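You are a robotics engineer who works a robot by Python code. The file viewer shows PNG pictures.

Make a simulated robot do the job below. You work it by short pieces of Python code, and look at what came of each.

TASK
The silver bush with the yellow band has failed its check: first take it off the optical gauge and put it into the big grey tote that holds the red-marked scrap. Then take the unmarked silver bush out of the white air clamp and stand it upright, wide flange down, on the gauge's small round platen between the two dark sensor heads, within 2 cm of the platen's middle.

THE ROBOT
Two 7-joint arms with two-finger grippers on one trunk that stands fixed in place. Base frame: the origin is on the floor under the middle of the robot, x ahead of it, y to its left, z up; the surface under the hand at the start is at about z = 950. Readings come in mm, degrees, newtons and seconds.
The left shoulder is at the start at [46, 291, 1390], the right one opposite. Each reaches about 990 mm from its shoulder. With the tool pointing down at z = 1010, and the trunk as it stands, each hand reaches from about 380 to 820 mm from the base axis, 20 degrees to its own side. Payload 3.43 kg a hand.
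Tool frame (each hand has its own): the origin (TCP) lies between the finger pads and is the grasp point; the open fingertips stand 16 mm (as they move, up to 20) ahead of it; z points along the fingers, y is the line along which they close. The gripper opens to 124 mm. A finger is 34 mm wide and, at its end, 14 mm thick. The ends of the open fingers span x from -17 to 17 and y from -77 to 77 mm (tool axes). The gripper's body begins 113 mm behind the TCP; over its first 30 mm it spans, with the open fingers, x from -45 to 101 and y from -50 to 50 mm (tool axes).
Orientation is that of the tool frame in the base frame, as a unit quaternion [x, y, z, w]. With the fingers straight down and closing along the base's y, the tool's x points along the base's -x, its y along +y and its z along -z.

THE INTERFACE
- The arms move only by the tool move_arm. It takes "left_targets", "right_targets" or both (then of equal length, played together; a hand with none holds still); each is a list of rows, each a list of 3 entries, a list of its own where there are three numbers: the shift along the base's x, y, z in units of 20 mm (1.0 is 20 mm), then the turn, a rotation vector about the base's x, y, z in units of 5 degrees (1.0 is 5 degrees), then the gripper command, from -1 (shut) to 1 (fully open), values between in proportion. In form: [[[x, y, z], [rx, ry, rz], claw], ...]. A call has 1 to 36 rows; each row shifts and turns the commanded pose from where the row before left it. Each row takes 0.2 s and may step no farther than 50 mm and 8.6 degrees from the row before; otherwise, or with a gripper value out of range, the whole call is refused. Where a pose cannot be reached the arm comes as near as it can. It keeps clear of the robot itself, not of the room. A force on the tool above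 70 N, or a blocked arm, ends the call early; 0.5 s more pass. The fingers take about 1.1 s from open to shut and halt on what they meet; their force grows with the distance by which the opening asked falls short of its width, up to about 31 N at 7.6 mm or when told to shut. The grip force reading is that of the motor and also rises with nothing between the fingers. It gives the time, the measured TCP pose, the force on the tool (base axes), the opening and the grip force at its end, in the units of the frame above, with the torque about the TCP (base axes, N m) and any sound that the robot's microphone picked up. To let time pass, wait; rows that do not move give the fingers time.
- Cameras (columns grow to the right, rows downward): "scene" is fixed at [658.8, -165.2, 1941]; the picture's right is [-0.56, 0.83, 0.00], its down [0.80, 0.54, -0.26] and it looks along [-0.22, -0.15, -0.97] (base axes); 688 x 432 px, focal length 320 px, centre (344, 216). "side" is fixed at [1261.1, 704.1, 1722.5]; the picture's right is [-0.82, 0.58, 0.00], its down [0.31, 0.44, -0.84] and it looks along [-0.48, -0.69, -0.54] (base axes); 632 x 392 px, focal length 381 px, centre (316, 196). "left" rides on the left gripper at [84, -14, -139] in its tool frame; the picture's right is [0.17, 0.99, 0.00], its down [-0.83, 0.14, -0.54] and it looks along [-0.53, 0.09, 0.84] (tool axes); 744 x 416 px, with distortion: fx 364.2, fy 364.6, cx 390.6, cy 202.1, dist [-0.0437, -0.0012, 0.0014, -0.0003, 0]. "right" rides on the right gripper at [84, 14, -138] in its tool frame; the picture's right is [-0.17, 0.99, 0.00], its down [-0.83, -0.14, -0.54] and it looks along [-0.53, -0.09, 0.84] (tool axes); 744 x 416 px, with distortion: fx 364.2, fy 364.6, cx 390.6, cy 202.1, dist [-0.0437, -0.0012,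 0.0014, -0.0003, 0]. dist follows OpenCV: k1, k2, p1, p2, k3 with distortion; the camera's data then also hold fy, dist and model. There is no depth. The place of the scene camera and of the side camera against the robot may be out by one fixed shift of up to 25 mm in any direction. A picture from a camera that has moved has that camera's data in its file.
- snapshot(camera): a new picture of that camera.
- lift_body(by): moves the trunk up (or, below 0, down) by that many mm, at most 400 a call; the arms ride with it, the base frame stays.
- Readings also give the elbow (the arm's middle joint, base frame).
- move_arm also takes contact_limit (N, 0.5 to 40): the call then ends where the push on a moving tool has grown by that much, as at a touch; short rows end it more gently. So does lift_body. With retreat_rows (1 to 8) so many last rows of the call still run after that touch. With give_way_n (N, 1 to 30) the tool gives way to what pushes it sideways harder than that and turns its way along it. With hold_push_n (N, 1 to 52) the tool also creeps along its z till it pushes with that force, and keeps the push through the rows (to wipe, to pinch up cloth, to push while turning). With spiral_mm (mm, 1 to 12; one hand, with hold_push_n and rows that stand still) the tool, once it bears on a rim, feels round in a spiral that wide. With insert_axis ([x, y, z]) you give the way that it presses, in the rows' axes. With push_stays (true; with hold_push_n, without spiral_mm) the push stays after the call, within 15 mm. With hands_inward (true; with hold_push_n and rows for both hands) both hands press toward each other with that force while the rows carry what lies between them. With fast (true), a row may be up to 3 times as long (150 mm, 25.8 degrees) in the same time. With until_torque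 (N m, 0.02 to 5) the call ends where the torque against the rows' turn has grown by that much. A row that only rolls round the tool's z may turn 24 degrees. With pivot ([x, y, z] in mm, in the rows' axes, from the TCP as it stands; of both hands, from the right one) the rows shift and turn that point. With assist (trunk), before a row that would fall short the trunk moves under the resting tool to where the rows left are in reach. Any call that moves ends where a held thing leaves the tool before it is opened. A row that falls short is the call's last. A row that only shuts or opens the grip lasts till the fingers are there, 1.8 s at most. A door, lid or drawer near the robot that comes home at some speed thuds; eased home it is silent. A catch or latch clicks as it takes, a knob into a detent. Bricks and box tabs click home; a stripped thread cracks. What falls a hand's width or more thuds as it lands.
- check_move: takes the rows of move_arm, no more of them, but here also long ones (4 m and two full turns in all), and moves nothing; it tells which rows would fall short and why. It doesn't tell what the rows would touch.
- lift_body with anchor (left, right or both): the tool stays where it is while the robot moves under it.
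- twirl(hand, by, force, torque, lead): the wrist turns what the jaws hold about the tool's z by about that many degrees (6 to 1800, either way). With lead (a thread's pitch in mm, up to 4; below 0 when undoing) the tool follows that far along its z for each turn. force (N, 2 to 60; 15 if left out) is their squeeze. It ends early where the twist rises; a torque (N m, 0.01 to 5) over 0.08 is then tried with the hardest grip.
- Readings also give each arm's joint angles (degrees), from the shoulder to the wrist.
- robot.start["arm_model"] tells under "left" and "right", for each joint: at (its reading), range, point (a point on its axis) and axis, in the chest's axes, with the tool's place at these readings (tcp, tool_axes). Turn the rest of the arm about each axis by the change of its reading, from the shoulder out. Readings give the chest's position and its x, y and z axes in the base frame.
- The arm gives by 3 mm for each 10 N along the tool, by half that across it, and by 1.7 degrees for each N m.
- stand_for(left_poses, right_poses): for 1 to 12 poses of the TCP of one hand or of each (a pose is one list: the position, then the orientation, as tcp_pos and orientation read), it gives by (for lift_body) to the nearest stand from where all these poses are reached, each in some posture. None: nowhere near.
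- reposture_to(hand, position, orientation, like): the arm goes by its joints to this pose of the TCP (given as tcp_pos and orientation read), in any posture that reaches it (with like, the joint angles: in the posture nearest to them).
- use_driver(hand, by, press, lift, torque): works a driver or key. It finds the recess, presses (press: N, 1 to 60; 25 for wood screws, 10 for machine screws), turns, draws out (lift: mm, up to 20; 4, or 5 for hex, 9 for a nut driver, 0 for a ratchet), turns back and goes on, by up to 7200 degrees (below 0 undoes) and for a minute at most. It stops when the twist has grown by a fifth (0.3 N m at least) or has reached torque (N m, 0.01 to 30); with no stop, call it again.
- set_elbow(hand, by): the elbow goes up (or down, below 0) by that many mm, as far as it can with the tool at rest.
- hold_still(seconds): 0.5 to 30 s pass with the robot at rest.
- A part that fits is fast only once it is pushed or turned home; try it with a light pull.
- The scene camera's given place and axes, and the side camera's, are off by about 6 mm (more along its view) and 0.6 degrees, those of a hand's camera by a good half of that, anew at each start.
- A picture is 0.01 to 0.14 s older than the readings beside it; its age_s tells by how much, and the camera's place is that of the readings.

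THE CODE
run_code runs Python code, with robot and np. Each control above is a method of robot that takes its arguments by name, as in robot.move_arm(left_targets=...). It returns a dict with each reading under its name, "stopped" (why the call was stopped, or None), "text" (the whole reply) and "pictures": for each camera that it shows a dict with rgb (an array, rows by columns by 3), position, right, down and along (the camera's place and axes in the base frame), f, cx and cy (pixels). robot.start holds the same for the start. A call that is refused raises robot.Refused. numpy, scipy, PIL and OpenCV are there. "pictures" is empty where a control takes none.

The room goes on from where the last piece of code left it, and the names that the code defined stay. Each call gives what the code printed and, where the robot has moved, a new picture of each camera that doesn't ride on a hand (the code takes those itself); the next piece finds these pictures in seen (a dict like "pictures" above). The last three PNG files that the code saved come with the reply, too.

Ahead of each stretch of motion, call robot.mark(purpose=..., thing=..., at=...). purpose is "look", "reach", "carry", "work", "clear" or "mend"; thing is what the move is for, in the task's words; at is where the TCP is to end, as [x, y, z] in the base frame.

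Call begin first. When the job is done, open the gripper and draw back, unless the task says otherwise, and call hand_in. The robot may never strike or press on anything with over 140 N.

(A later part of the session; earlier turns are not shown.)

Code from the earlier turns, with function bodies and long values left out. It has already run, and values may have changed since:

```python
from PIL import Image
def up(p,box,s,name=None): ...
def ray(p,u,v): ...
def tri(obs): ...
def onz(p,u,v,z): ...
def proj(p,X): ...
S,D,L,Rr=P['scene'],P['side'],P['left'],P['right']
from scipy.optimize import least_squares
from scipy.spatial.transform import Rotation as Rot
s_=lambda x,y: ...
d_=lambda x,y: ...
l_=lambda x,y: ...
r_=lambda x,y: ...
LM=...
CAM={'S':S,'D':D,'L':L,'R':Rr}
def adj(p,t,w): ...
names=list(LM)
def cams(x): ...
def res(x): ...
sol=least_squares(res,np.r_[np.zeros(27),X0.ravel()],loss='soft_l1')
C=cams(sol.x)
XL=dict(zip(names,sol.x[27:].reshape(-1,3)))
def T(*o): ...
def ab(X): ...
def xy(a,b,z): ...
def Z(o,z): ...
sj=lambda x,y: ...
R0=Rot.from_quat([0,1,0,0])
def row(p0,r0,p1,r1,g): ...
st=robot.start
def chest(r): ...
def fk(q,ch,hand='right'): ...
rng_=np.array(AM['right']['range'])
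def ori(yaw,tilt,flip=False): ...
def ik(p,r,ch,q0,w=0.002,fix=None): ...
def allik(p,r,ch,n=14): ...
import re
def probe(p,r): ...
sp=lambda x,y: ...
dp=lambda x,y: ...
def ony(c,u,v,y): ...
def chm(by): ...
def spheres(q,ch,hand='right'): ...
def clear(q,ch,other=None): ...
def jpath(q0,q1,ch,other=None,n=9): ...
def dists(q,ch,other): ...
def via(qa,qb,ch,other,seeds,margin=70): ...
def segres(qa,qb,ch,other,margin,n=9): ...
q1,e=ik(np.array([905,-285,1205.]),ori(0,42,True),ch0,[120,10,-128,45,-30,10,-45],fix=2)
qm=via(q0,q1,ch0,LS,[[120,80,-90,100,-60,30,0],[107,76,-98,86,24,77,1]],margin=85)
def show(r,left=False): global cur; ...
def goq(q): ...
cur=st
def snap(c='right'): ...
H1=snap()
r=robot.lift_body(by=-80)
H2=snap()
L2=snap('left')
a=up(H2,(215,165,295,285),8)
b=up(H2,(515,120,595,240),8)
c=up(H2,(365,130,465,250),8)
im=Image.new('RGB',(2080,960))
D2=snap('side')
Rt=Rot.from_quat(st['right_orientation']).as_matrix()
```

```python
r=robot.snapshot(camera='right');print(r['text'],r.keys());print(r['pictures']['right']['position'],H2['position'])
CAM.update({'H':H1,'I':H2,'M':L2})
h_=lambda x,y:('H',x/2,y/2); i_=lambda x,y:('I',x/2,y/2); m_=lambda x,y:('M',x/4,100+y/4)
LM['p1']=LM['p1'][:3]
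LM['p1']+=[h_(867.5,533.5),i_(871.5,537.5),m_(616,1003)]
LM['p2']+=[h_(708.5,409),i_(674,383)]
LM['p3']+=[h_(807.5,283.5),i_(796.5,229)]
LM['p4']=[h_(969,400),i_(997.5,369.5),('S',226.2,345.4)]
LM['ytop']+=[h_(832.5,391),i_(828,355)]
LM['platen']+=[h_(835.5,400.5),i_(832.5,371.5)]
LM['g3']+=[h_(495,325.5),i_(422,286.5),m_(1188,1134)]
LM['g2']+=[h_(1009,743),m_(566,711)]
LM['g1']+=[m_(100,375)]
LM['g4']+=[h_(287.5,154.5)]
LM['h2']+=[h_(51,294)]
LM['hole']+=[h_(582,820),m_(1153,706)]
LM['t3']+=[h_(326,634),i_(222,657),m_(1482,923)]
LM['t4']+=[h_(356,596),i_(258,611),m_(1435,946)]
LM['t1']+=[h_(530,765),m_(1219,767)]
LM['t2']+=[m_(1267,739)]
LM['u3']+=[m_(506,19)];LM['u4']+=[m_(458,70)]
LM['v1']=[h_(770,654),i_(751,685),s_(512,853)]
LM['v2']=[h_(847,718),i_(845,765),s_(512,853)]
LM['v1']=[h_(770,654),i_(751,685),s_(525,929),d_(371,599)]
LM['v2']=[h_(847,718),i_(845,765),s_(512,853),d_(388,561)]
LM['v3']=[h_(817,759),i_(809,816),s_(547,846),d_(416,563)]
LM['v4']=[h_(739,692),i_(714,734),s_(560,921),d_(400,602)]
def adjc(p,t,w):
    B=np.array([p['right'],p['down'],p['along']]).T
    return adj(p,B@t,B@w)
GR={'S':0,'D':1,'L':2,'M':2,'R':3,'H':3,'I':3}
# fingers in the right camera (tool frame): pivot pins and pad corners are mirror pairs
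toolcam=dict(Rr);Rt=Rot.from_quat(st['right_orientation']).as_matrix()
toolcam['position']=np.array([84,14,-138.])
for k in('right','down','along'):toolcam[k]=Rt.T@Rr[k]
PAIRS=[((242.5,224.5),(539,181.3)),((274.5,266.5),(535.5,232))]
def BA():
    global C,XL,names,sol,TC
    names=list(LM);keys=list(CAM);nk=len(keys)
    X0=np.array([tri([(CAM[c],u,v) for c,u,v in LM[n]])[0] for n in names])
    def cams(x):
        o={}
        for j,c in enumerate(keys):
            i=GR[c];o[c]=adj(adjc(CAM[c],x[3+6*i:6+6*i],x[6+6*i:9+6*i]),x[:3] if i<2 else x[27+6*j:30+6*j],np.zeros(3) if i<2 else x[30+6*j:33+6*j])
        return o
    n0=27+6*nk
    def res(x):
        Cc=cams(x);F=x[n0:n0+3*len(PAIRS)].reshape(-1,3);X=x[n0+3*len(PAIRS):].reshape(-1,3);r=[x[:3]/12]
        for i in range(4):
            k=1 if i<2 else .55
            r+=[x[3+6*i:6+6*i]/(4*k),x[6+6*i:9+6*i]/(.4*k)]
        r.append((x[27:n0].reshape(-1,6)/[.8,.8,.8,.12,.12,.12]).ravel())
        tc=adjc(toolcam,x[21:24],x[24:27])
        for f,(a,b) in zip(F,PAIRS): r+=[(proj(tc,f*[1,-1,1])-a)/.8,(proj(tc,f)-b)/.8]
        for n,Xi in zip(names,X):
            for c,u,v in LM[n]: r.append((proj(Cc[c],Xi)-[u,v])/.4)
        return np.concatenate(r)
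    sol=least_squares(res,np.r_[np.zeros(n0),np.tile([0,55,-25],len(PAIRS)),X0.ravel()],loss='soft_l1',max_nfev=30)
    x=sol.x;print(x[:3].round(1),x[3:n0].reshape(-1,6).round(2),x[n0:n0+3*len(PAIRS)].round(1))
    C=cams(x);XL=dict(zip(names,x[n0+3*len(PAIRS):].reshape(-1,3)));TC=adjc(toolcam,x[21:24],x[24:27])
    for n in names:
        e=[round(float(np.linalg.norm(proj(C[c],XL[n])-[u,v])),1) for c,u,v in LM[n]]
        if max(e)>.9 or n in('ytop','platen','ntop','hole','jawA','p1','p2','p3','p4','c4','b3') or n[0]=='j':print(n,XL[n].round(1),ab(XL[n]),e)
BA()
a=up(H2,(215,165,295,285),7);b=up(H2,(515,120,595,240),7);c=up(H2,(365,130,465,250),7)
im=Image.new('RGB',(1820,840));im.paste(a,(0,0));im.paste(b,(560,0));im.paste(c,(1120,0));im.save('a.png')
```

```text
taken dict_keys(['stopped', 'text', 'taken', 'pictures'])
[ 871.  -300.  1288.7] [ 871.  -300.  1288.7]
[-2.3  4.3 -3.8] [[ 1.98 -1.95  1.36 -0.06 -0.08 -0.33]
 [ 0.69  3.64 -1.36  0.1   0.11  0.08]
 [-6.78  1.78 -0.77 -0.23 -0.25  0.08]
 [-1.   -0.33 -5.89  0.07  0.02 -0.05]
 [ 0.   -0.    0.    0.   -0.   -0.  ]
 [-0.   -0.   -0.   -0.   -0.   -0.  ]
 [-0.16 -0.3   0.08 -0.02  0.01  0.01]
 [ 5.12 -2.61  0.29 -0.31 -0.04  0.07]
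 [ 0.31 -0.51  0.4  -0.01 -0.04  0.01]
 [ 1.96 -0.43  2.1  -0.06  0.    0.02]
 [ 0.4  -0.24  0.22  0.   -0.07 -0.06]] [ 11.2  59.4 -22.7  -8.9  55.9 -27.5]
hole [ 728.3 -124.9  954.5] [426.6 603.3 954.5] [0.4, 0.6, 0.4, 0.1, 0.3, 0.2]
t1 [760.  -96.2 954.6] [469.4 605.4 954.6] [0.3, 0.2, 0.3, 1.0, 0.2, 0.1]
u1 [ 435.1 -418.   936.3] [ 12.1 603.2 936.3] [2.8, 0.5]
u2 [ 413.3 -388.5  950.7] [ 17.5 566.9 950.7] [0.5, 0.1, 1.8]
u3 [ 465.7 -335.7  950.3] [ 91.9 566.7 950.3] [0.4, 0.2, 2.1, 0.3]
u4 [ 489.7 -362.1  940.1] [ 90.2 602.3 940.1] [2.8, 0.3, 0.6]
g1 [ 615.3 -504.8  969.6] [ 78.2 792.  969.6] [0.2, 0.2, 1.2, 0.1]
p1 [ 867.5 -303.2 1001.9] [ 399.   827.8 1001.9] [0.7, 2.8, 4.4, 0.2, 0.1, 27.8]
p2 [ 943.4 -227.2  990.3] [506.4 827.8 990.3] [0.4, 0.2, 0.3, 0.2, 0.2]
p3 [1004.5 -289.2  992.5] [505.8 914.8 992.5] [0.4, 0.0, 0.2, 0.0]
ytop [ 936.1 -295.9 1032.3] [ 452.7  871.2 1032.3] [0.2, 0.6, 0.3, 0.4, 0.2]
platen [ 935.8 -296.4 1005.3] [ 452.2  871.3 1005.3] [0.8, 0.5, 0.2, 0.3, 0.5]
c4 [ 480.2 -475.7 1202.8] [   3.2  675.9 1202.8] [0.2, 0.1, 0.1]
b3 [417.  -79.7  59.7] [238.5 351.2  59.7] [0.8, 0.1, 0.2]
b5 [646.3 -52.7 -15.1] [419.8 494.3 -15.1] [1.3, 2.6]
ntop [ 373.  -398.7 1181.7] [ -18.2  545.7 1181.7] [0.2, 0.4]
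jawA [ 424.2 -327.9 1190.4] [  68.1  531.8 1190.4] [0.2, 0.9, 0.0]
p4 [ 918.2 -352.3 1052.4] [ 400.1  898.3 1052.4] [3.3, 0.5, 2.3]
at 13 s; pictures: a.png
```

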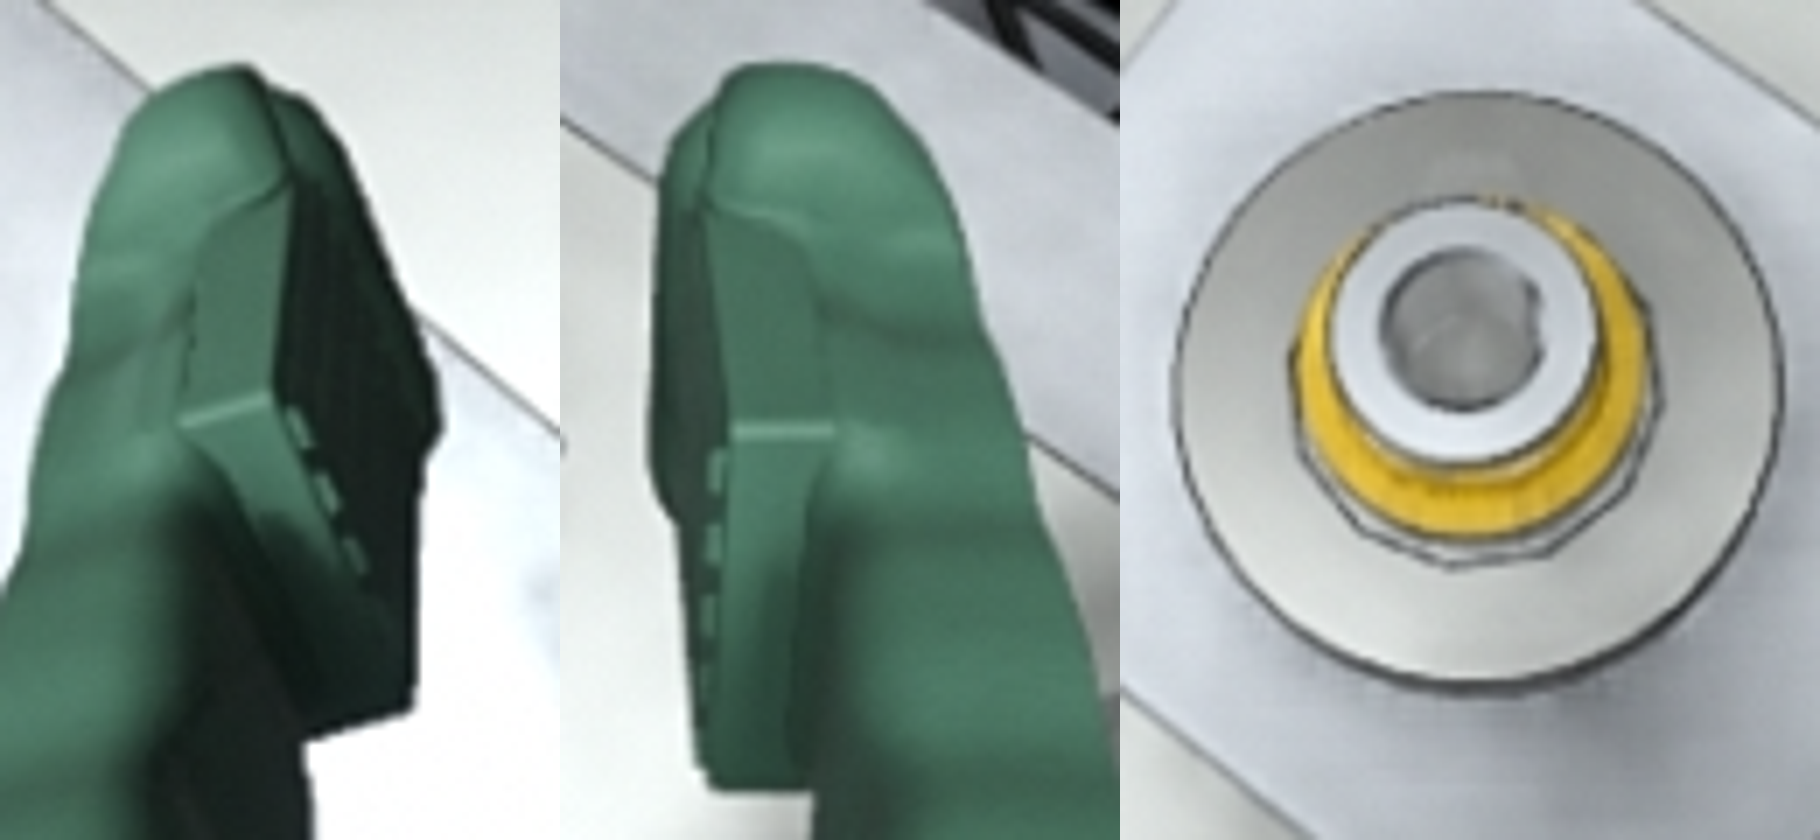

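```python
LM['p1']=[o for o in LM['p1'] if o[0]!='M'];LM['p4']+=[m_(616,1003),l_(525,951)]
PAIRS=[((253.6,221),(539.7,181.9)),((241,225.3),(554.3,181.6)),((274.1,266.4),(536.7,232.9)),((256.4,190.7),(535.9,148.6))]
def BA(showall=()):
    global C,XL,names,sol,TC,MR,ML
    names=list(LM);keys=list(CAM);nk=len(keys)
    X0=np.array([tri([(CAM[c],u,v) for c,u,v in LM[n]])[0] for n in names])
    def cams(x):
        o={}
        for j,c in enumerate(keys):
            i=GR[c];o[c]=adj(adjc(CAM[c],x[3+6*i:6+6*i],x[6+6*i:9+6*i]),x[:3] if i<2 else x[27+6*j:30+6*j],np.zeros(3) if i<2 else x[30+6*j:33+6*j])
        return o
    n0=27+6*nk
    def res(x):
        Cc=cams(x);F=x[n0:n0+3*len(PAIRS)].reshape(-1,3);X=x[n0+3*len(PAIRS):].reshape(-1,3);r=[x[:3]/12]
        for i in range(4):
            k=1 if i<2 else .55
            r+=[x[3+6*i:6+6*i]/(4*k),x[6+6*i:9+6*i]/(.4*k)]
        r.append((x[27:n0].reshape(-1,6)/[.8,.8,.8,.12,.12,.12]).ravel())
        tc=adjc(toolcam,x[21:24],x[24:27])
        for f,(a,b) in zip(F,PAIRS): r+=[(proj(tc,f*[1,-1,1])-a)/.8,(proj(tc,f)-b)/.8]
        for n,Xi in zip(names,X):
            for c,u,v in LM[n]: r.append((proj(Cc[c],Xi)-[u,v])/.4)
        return np.concatenate(r)
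    sol=least_squares(res,np.r_[np.zeros(n0),np.tile([0,55,-25],len(PAIRS)),X0.ravel()],x_scale='jac',max_nfev=40)
    x=sol.x;print(sol.status,sol.cost,x[:3].round(1),x[3:n0].reshape(-1,6).round(2),x[n0:n0+3*len(PAIRS)].round(1))
    C=cams(x);XL=dict(zip(names,x[n0+3*len(PAIRS):].reshape(-1,3)));TC=adjc(toolcam,x[21:24],x[24:27]);MR=x[21:27];ML=x[15:21]
    for n in names:
        e=[round(float(np.linalg.norm(proj(C[c],XL[n])-[u,v])),1) for c,u,v in LM[n]]
        if max(e)>.9 or n in('ytop','platen','ntop','hole','jawA','p1','p2','p3','p4','c4','b3') or n[0]=='j':print(n,XL[n].round(1),ab(XL[n]),e)
BA()
ic=lambda x,y:('I',365+(x-1120)/7,130+y/7)
for nm,a,b,z in [('top',(1326,334),(1602,334),1025),('bore',(1381,329),(1543,329),1025),('band',(1297,370),(1648,370),1009),('flange',(1289,385),(1664,385),1004),('platen',(1174,385),(1783,385),997)]:
    print(nm,np.linalg.norm(Z(ic(*a),z)[0]-Z(ic(*b),z)[0]).round(1))
```

```text
2 33.72189703591156 [-0.6 12.4 -4.1] [[ 0.55 -1.44  1.75  0.19  0.02 -0.08]
 [-0.33  0.7  -2.66 -0.23  0.17  0.18]
 [-2.74  0.31  0.59 -0.06 -0.17  0.08]
 [-1.93 -2.83 -1.28 -0.09 -0.11  0.02]
 [ 0.   -0.   -0.   -0.   -0.   -0.  ]
 [ 0.   -0.    0.   -0.   -0.   -0.  ]
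 [-0.15 -0.13 -0.19 -0.01  0.   -0.01]
 [-0.25  0.05 -0.09 -0.    0.04 -0.03]
 [-0.28  0.05 -0.07  0.    0.06  0.02]
 [ 0.4   0.19  0.23  0.   -0.01  0.04]
 [ 0.28 -0.22  0.14 -0.02 -0.03 -0.03]] [ 10.1  57.7 -16.3  10.1  62.8 -17.9 -15.7  58.1 -15.7  10.6  65.    9.9]
hole [ 728.1 -120.6  947.7] [429.5 600.1 947.7] [0.2, 0.2, 0.4, 0.4, 0.3, 0.1]
p1 [ 868.5 -300.4  982.4] [401.7 826.5 982.4] [0.1, 0.2, 0.2, 0.0, 0.1]
p2 [ 945.  -223.9  982.7] [509.8 826.5 982.7] [0.2, 0.2, 0.1, 0.1, 0.2]
p3 [1006.8 -286.4  983.7] [509.4 914.4 983.7] [0.1, 0.1, 0.1, 0.1]
ytop [ 937.9 -293.2 1023.7] [ 455.9  870.6 1023.7] [0.2, 0.2, 0.2, 0.3, 0.2]
platen [ 937.5 -293.6  996.5] [455.3 870.5 996.5] [0.5, 0.2, 0.1, 0.3, 0.5]
c4 [ 476.7 -473.5 1193.7] [   2.3  671.9 1193.7] [0.1, 0.0, 0.1]
b3 [413.5 -74.6  34.1] [239.6 345.1  34.1] [0.2, 0.0, 0.1]
ntop [ 367.2 -395.9 1170.2] [ -20.2  539.6 1170.2] [0.2, 0.4]
jawA [ 420.7 -323.4 1181.4] [  68.8  526.1 1181.4] [0.1, 0.7, 0.1]
p4 [ 930.8 -362.7  982.9] [401.7 914.7 982.9] [0.2, 0.3, 0.0, 0.2, 0.2]
top 29.5
bore 17.3
band 39.6
flange 43.0
platen 71.5
at 13 s; pictures: none, as the robot has not moved
```

```python
def G(mm): return float(np.clip(mm/62-1,-1,1))
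from scipy.spatial.transform import Slerp
def rows_to(p0,r0,p1,r1,g0,g1,n,ease=True):
    s=np.linspace(0,1,n+1)
    if ease and n>3: s=.5*s+.5*(3*s*s-2*s**3)
    dp=np.array(p1,float)-p0;dr=np.degrees((r1*r0.inv()).as_rotvec())
    return [[[float(v) for v in dp*(s[i+1]-s[i])/20],[float(v) for v in dr*(s[i+1]-s[i])/5],float(g0+(g1-g0)*s[i+1])] for i in range(n)]
def pose(): return np.array(cur['right_tcp_pos']),Rot.from_quat(cur['right_orientation'])
p,rr=pose()
rows=rows_to(p-[0,0,3],rr,[934,-293,1070],ori(0,42,True),G(80),G(56),5)
print(robot.check_move(right_targets=rows+[[[.2,0,-1.8],[0,0,0],0]])['text'])
r=robot.move_arm(right_targets=rows);show(r);print(r['right_orientation'])
H3=snap();up(H3,(0,0,744,416),2,'a.png');up(snap('side'),(180,0,440,250),5,'c.png')
```

```text
every row is in reach
stop None | tcp [933.4, -294.0, 1071.2] q [122.3, 17.0, -103.4, 39.5, -47.9, -4.8, -65.1] el [448.7, -374.4, 1325.8] F [0.0, 0.1, -0.8] open 55.5 0.1 chest [58.1, 0.6, 1308.8] 27.1
  >> right joints allow a turn about the tool's z of: [360.0, -140.0]
  clear [(44, 'head1', 'body'), (50, 'clamp', 'fore'), (52, 'jaws', 'up')]
[0.934, 0.0, 0.357, -0.002]
at 14 s; pictures: scene, side, a.png, c.png
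```

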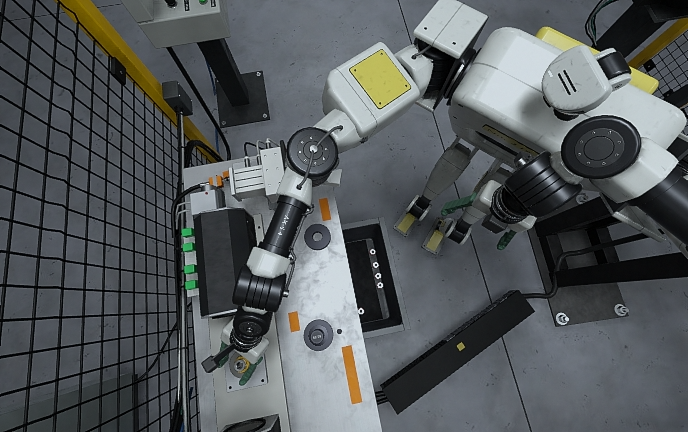

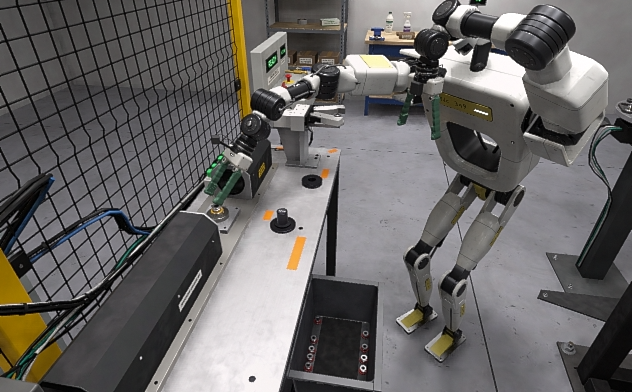

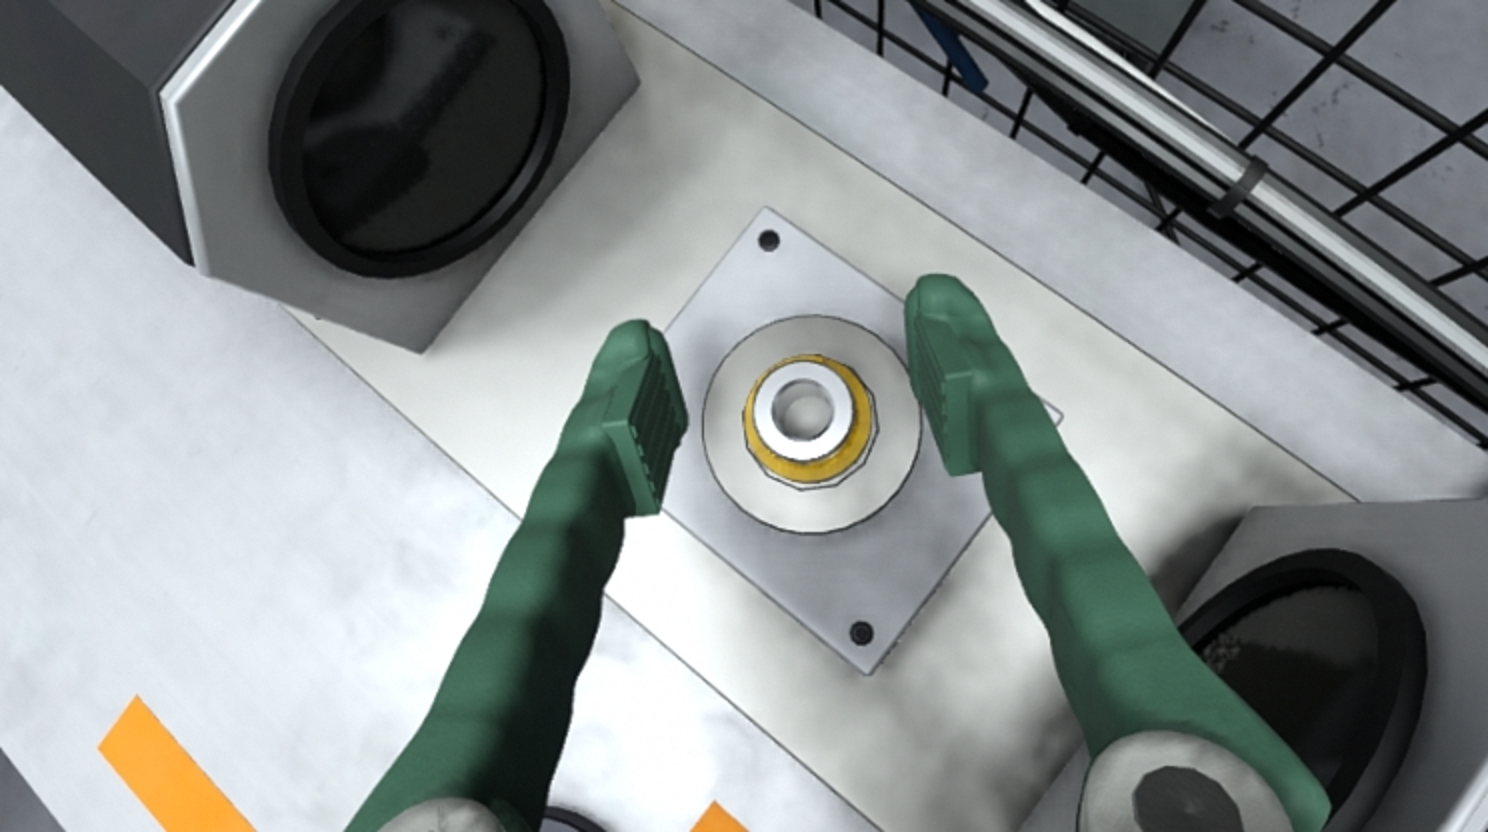

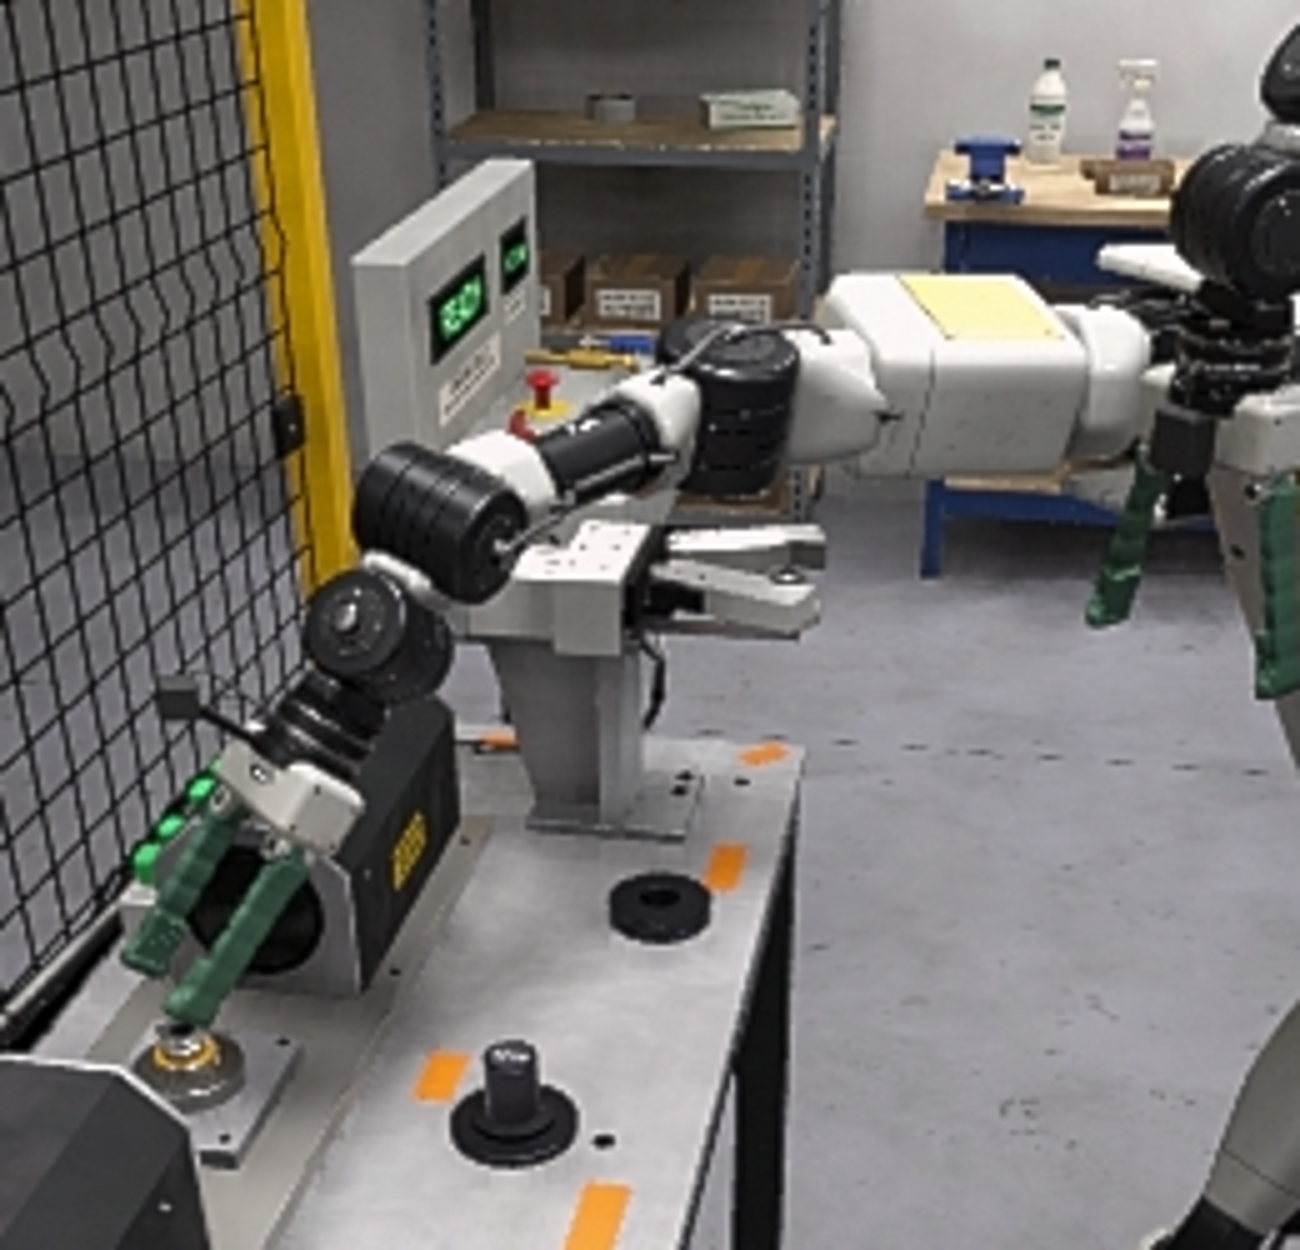

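```python
def cal(p): return adjc(p,MR[:3],MR[3:])
def pair(a,b):
    s=least_squares(lambda f:np.r_[proj(TC,f*[1,-1,1])-a,proj(TC,f)-b],[0,30,0.]);return s.x.round(1),round(s.cost,2)
print(onz(cal(H3),803.5/2,411/2,1023.7),onz(cal(H3),812/2,425/2,996.5))
print('ridge',pair((313.5,210),(474.5,188)),'junction',pair((325.5,175),(458,156.5)),'pivot',pair((222,450),(592,408)))
up(H3,(270,120,530,280),6,'a.png')
up(snap('side'),(195,160,255,230),14,'b.png')
```

```text
[ 939.4 -292.7 1023.7] [ 938.6 -292.9  996.5]
ridge (array([  8.2,  33.6, -11.2]), np.float64(0.06)) junction (array([12.6, 30.5, 10.1]), np.float64(0.3)) pivot (array([  1.1,  42.7, -97.9]), np.float64(36.67))
at 14 s; pictures: a.png, b.png
```

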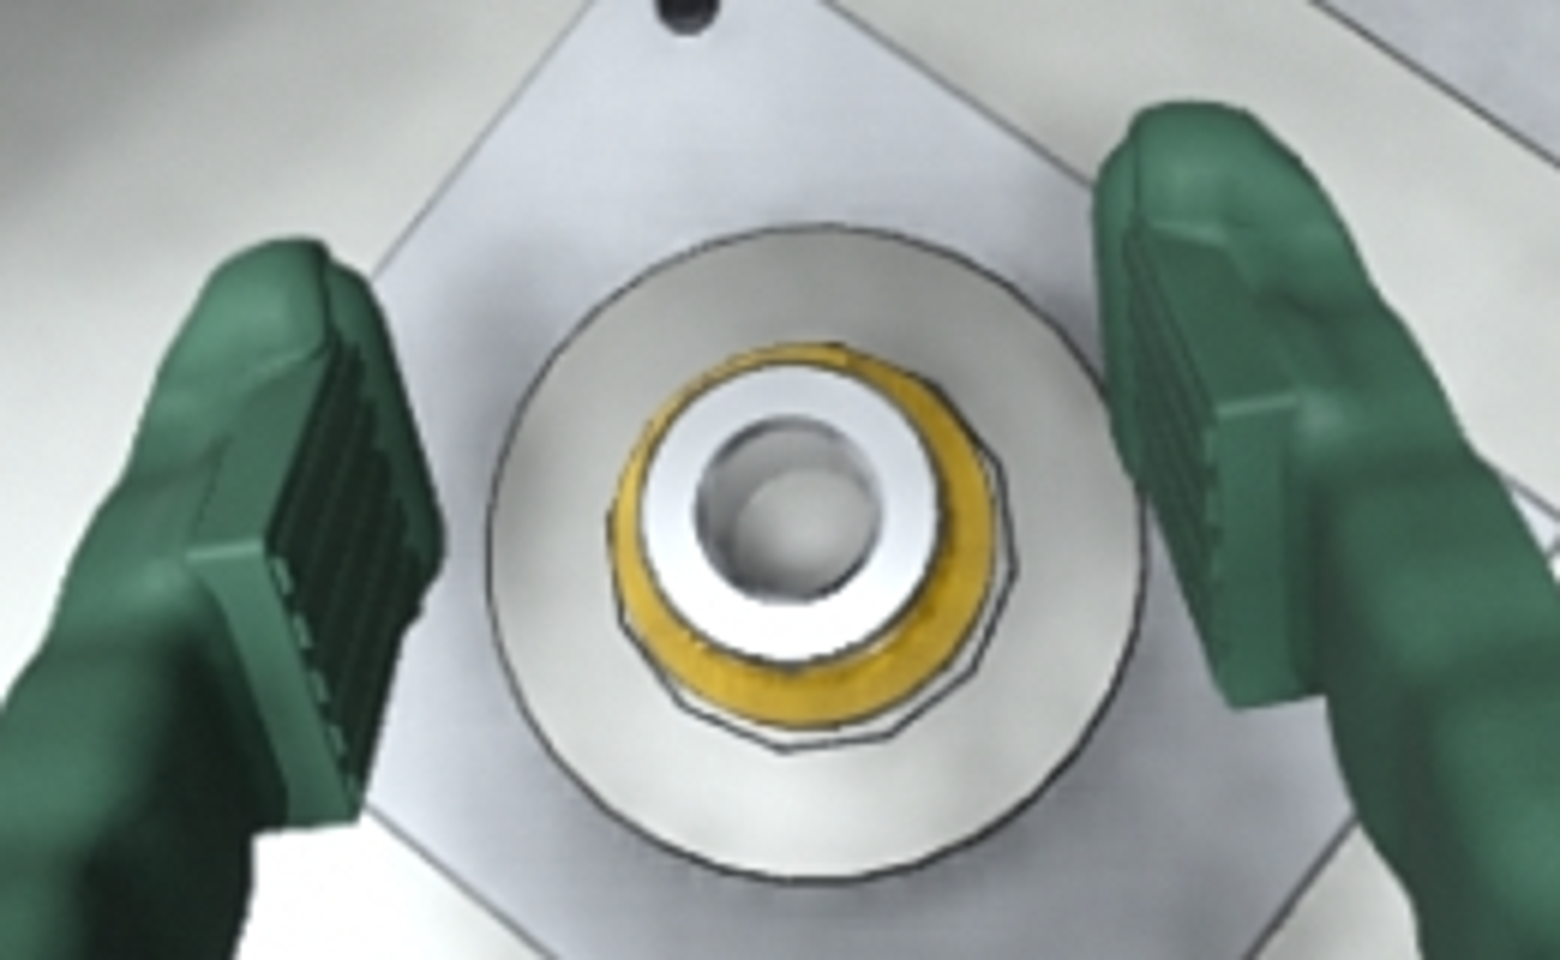

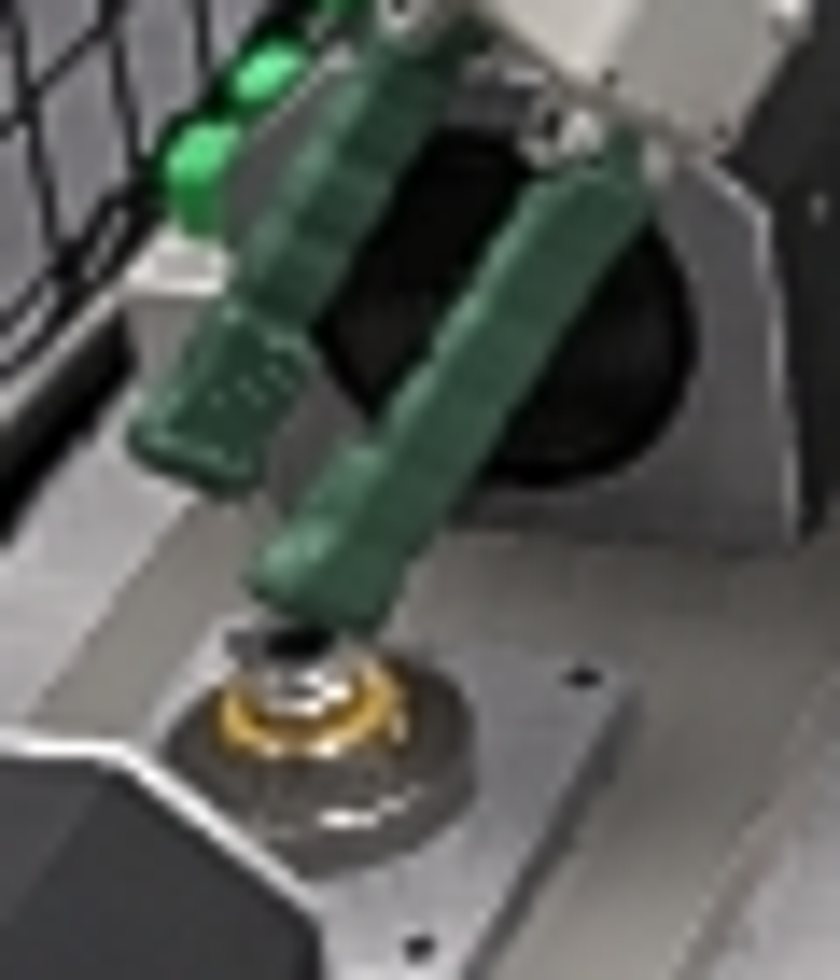

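```python
p,rr=pose()
robot.mark(purpose='reach',thing='silver bush with the yellow band',at=[931.5,-292.8,1032.5])
rows=rows_to(p,rr,[931.5,-292.8,1032.5],rr,G(54),G(46),4)
r=robot.move_arm(right_targets=rows,contact_limit=8);show(r)
if r['stopped'] is None:
    r=robot.move_arm(right_targets=[[[0,0,0],[0,0,0],-1]]);show(r)
H4=snap();up(H4,(200,80,620,416),4,'a.png');up(snap('side'),(195,160,255,230),14,'b.png');up(snap('scene'),(200,310,290,400),11,'c.png')
```

```text
stop None | tcp [932.3, -292.6, 1030.6] q [118.8, 17.1, -103.7, 39.6, -44.6, -6.2, -65.2] el [450.6, -372.8, 1305.3] F [-0.3, -0.2, -0.6] open 46.7 0.1 chest [58.0, 0.6, 1308.8] 27.1
  >> right joints allow a turn about the tool's z of: [360.0, -140.0]
  clear [(15, 'head1', 'body'), (28, 'clamp', 'fore'), (34, 'jaws', 'up')]
stop None | tcp [931.4, -292.8, 1031.8] q [119.0, 17.1, -103.7, 39.8, -44.6, -6.3, -65.2] el [452.6, -375.2, 1303.6] F [0.2, -0.2, 2.7] open 28.8 30.6 chest [57.6, 0.7, 1308.9] 27.1
  >> right joints allow a turn about the tool's z of: [360.0, -140.0]
  clear [(17, 'head1', 'body'), (29, 'clamp', 'up'), (36, 'jaws', 'up')]
at 17 s; pictures: scene, side, a.png, b.png, c.png
```

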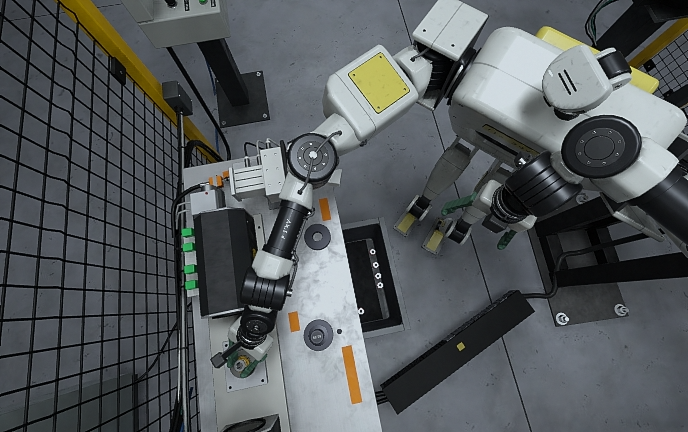

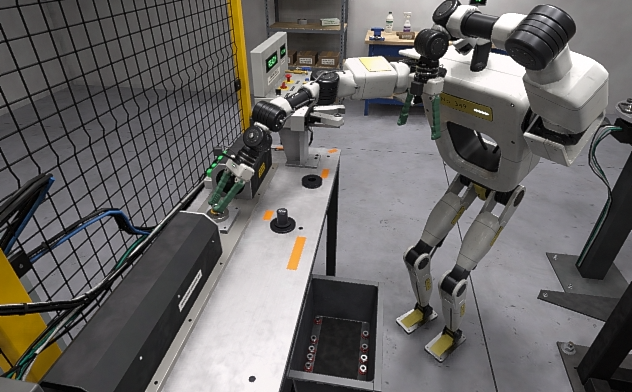

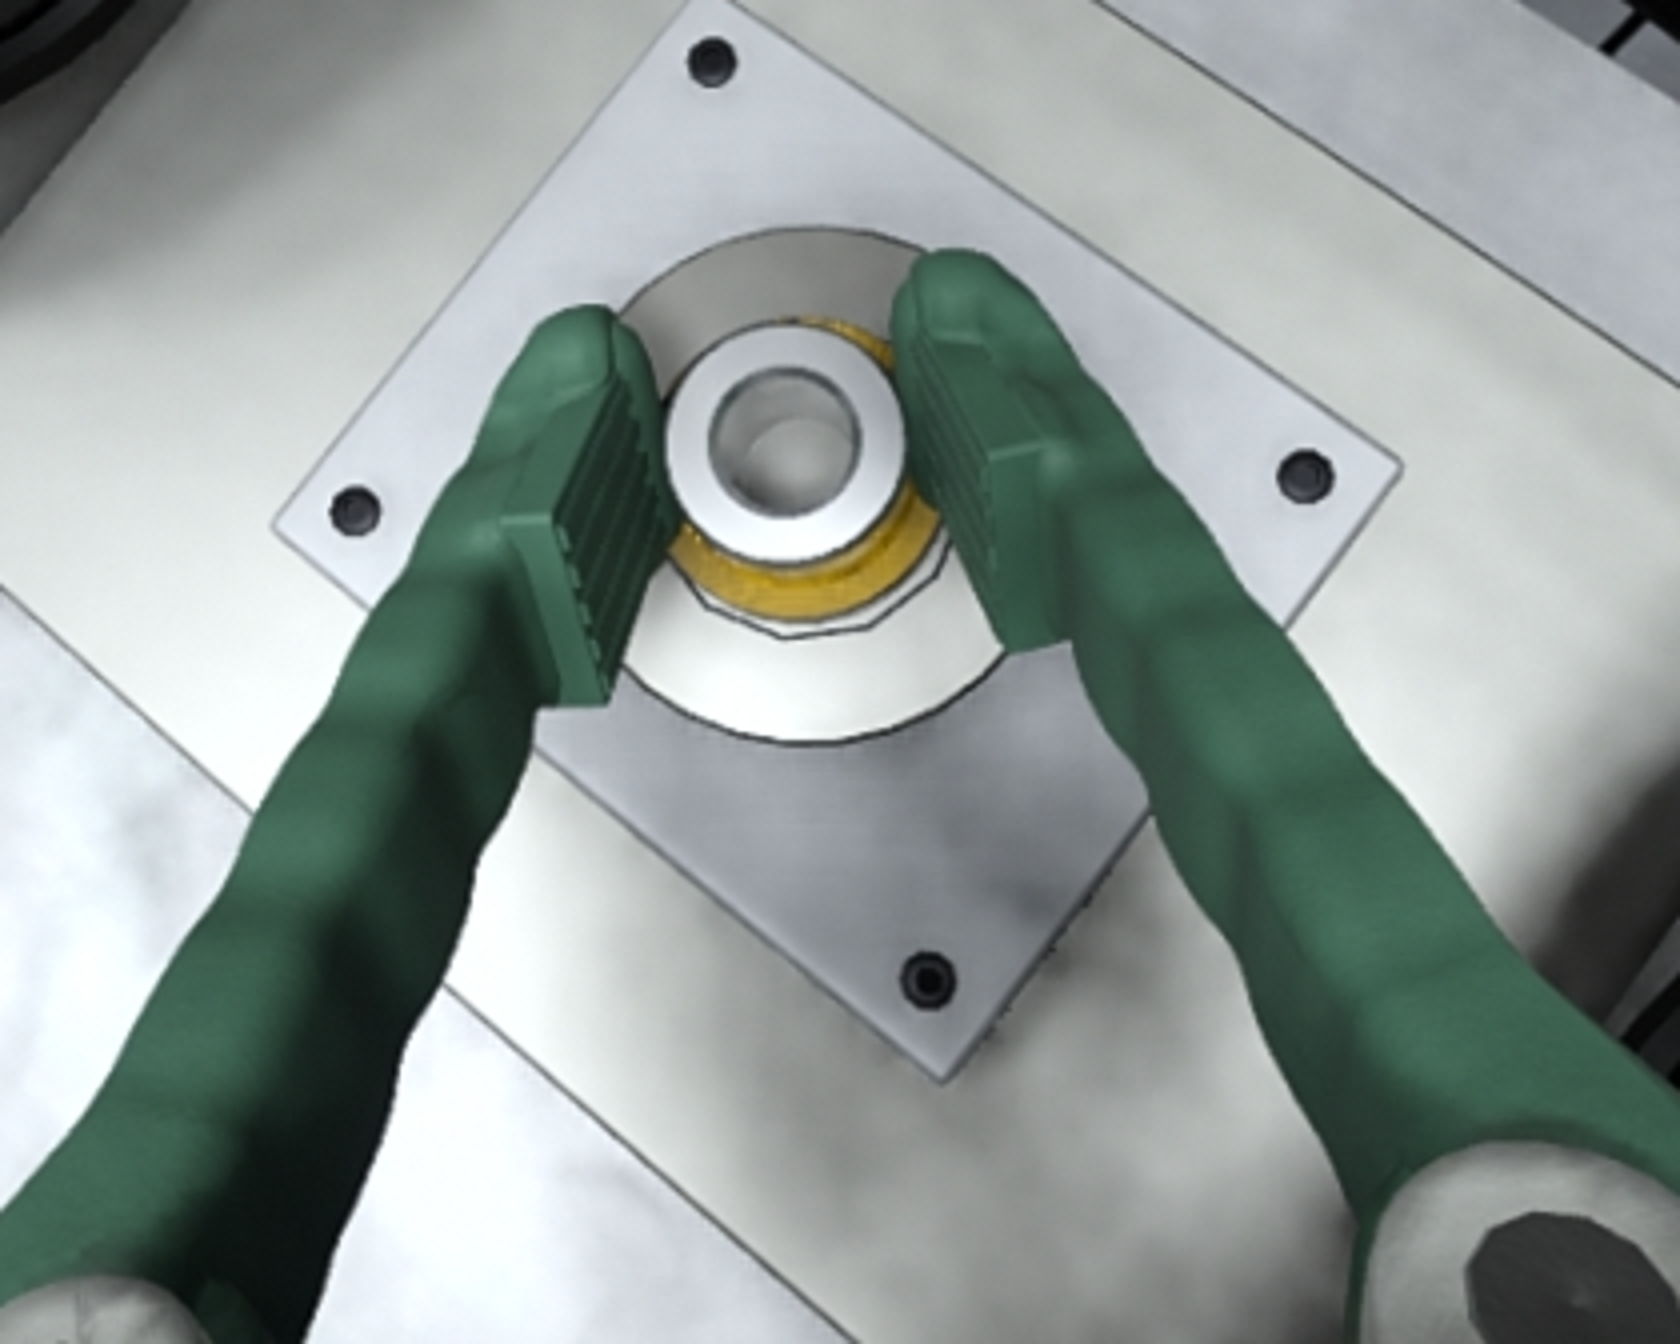

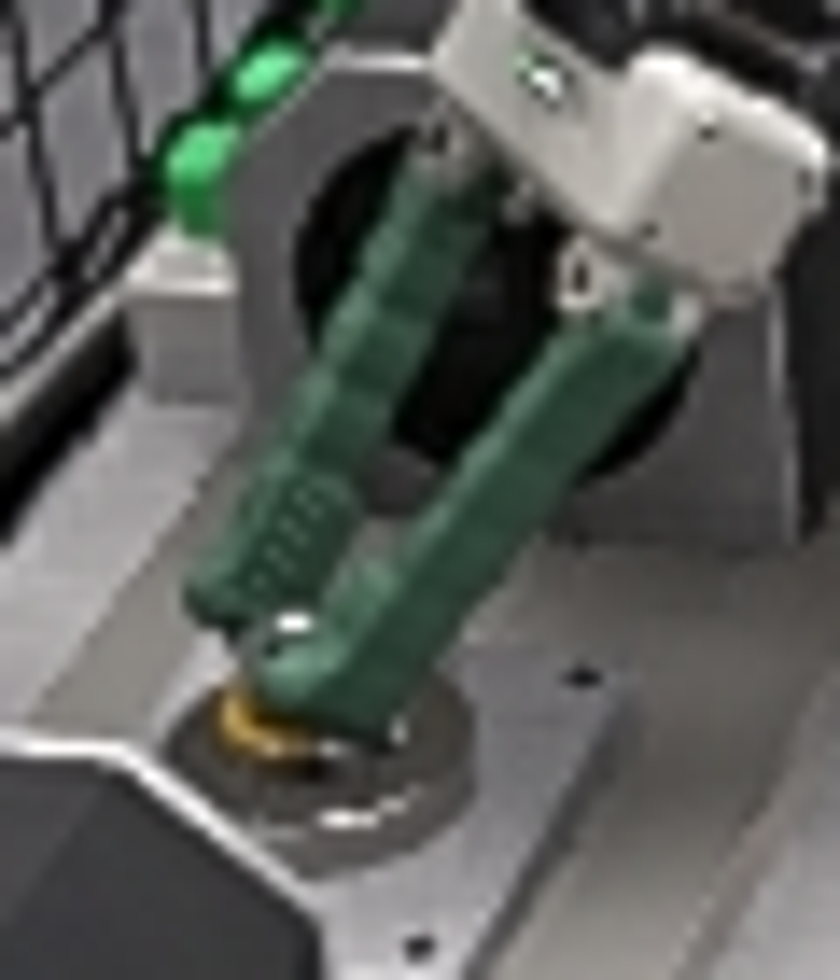

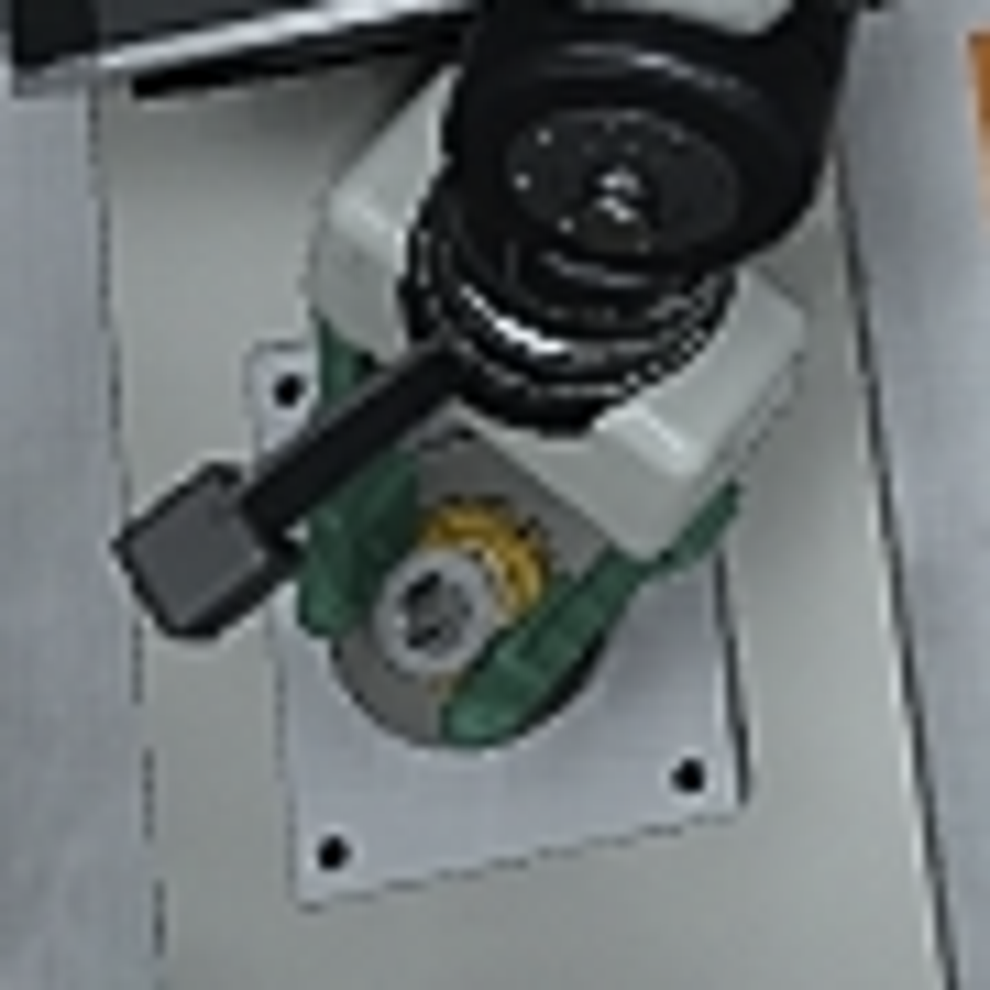

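```python
GRASP1=cur
def jac(q,ch,hand='right'):
    t,Rt,_=fk(q,ch,hand);J=np.zeros((6,7))
    for i in range(7):
        d=np.array(q,float);d[i]+=.05;t2,R2_,_=fk(d,ch,hand);W=R2_@np.linalg.inv(Rt)
        J[:3,i]=(t2-t)/.05;J[3:,i]=300*np.array([W[2,1]-W[1,2],W[0,2]-W[2,0],W[1,0]-W[0,1]])/2/.05
    return t,Rt,J
def step(q,p,r,ch,hand='right',it=3):
    q=np.array(q,float)
    for k in range(it):
        t,Rt,J=jac(q,ch,hand);e=np.r_[p-t,300*(r*Rot.from_matrix(Rt).inv()).as_rotvec()]
        dq=J.T@np.linalg.solve(J@J.T+.02*np.eye(6),e)
        bad=((q+dq>rng_[:,1])|(q+dq<rng_[:,0]))
        if bad.any():
            J[:,bad]=0;dq=J.T@np.linalg.solve(J@J.T+.5*np.eye(6),e)
        q=np.clip(q+dq,rng_[:,0],rng_[:,1])
    return q
def chm(by):
    k=[-54,0,50,88,150,200,300,400,450,536]
    xs=np.interp(-by,k,[20,46,63,74,90,102,120,142,156,175]);pit=np.interp(-by,k,[8,17.66,23.5,27.1,32.5,36.5,44,52,56,62])
    Rm=Rot.from_euler('y',pit,degrees=True).as_matrix()
    return np.array([xs,0,1390+by])-Rm@[20,0,0],Rm
q=np.array([122.9,13.9,-125.2,43.6,-42.2,7.6,-48.5]);ql=np.array(st['left_joint angles'])
for b in np.linspace(0,-88,10):
    q=step(q,np.array([904,-286,1209+b*.89]),ori(0,42,True),chm(b));ql=step(ql,np.array([355,-6,1332+b*.89]),R0,chm(b),'left')
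print(q.round(1),ql.round(1))
q=np.array([128.3,22.4,-101.2,53.4,-54.3,-9.8,-59.3])
for s in np.linspace(0,1,10): q=step(q,np.array([904.6,-285,1131])*(1-s)+s*np.array([932,-293,1031]),ori(0,42,True),chest(cur))
print(q.round(1))
for yaw in (-45,0,45,90,135):
  for by in (-480,):
    o=allik(xy(130,420,55),ori(yaw,0,True),chm(by),8)
    for e,q in o[::3]: print('T',yaw,by,e.round(),q.round(),clear(q,chm(by)))
```

```text
[ 135.6   19.2 -122.2   55.7  -44.9    1.5  -46.2] [ 162.5    4.4  -87.1  110.2  -77.    44.2 -157.7]
[ 119.    17.2 -104.3   40.1  -44.3   -6.4  -64.7]
T -45 -480 [ 262. -406.  555.] [ 72.  22. -71.  63. -29. -44. -44.] [(-13, 'leg', 'up'), (30, 'toteN', 'wr'), (48, 'toteR', 'fore')]
T -45 -480 [ 176. -367.  532.] [ 56.  14. -40.  65. -17. -53. -81.] [(24, 'toteR', 'fore'), (30, 'toteN', 'wr'), (69, 'leg', 'fore')]
T 0 -480 [ 287. -408.  564.] [ 77.  22. -80.  63. -30. -40. -80.] [(-31, 'leg', 'up'), (30, 'toteN', 'wr'), (56, 'toteR', 'fore')]
T 0 -480 [ 161. -353.  529.] [  54.   12.  -34.   65.  -13.  -54. -134.] [(21, 'toteR', 'fore'), (30, 'toteN', 'wr'), (84, 'leg', 'fore')]
T 45 -480 [ 332. -402.  581.] [  86.   21.  -98.   63.  -30.  -34. -108.] [(-32, 'leg', 'fore'), (30, 'toteN', 'wr'), (57, 'table', 'up')]
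T 45 -480 [ 209. -389.  539.] [  62.   18.  -51.   64.  -23.  -50. -155.] [(30, 'toteN', 'wr'), (32, 'toteR', 'fore'), (36, 'leg', 'fore')]
T 90 -480 [ 344. -398.  586.] [  88.   21. -103.   63.  -30.  -32. -149.] [(-25, 'leg', 'up'), (15, 'toteN', 'cam'), (55, 'table', 'up')]
T 90 -480 [ 286. -408.  563.] [  77.   22.  -80.   63.  -30.  -40. -170.] [(-30, 'leg', 'fore'), (15, 'toteN', 'cam'), (56, 'toteR', 'fore')]
T 135 -480 [ 403. -357.  616.] [ 101.   13. -132.   64.  -25.  -23. -170.] [(-21, 'toteN', 'cam'), (28, 'leg', 'up'), (44, 'table', 'up')]
T 135 -480 [ 131. -189.  539.] [ 48. -16.   7.  64.  23. -50.  17.] [(-21, 'toteN', 'cam'), (57, 'toteR', 'wr'), (107, 'table', 'up')]
at 17 s; pictures: none, as the robot has not moved
```

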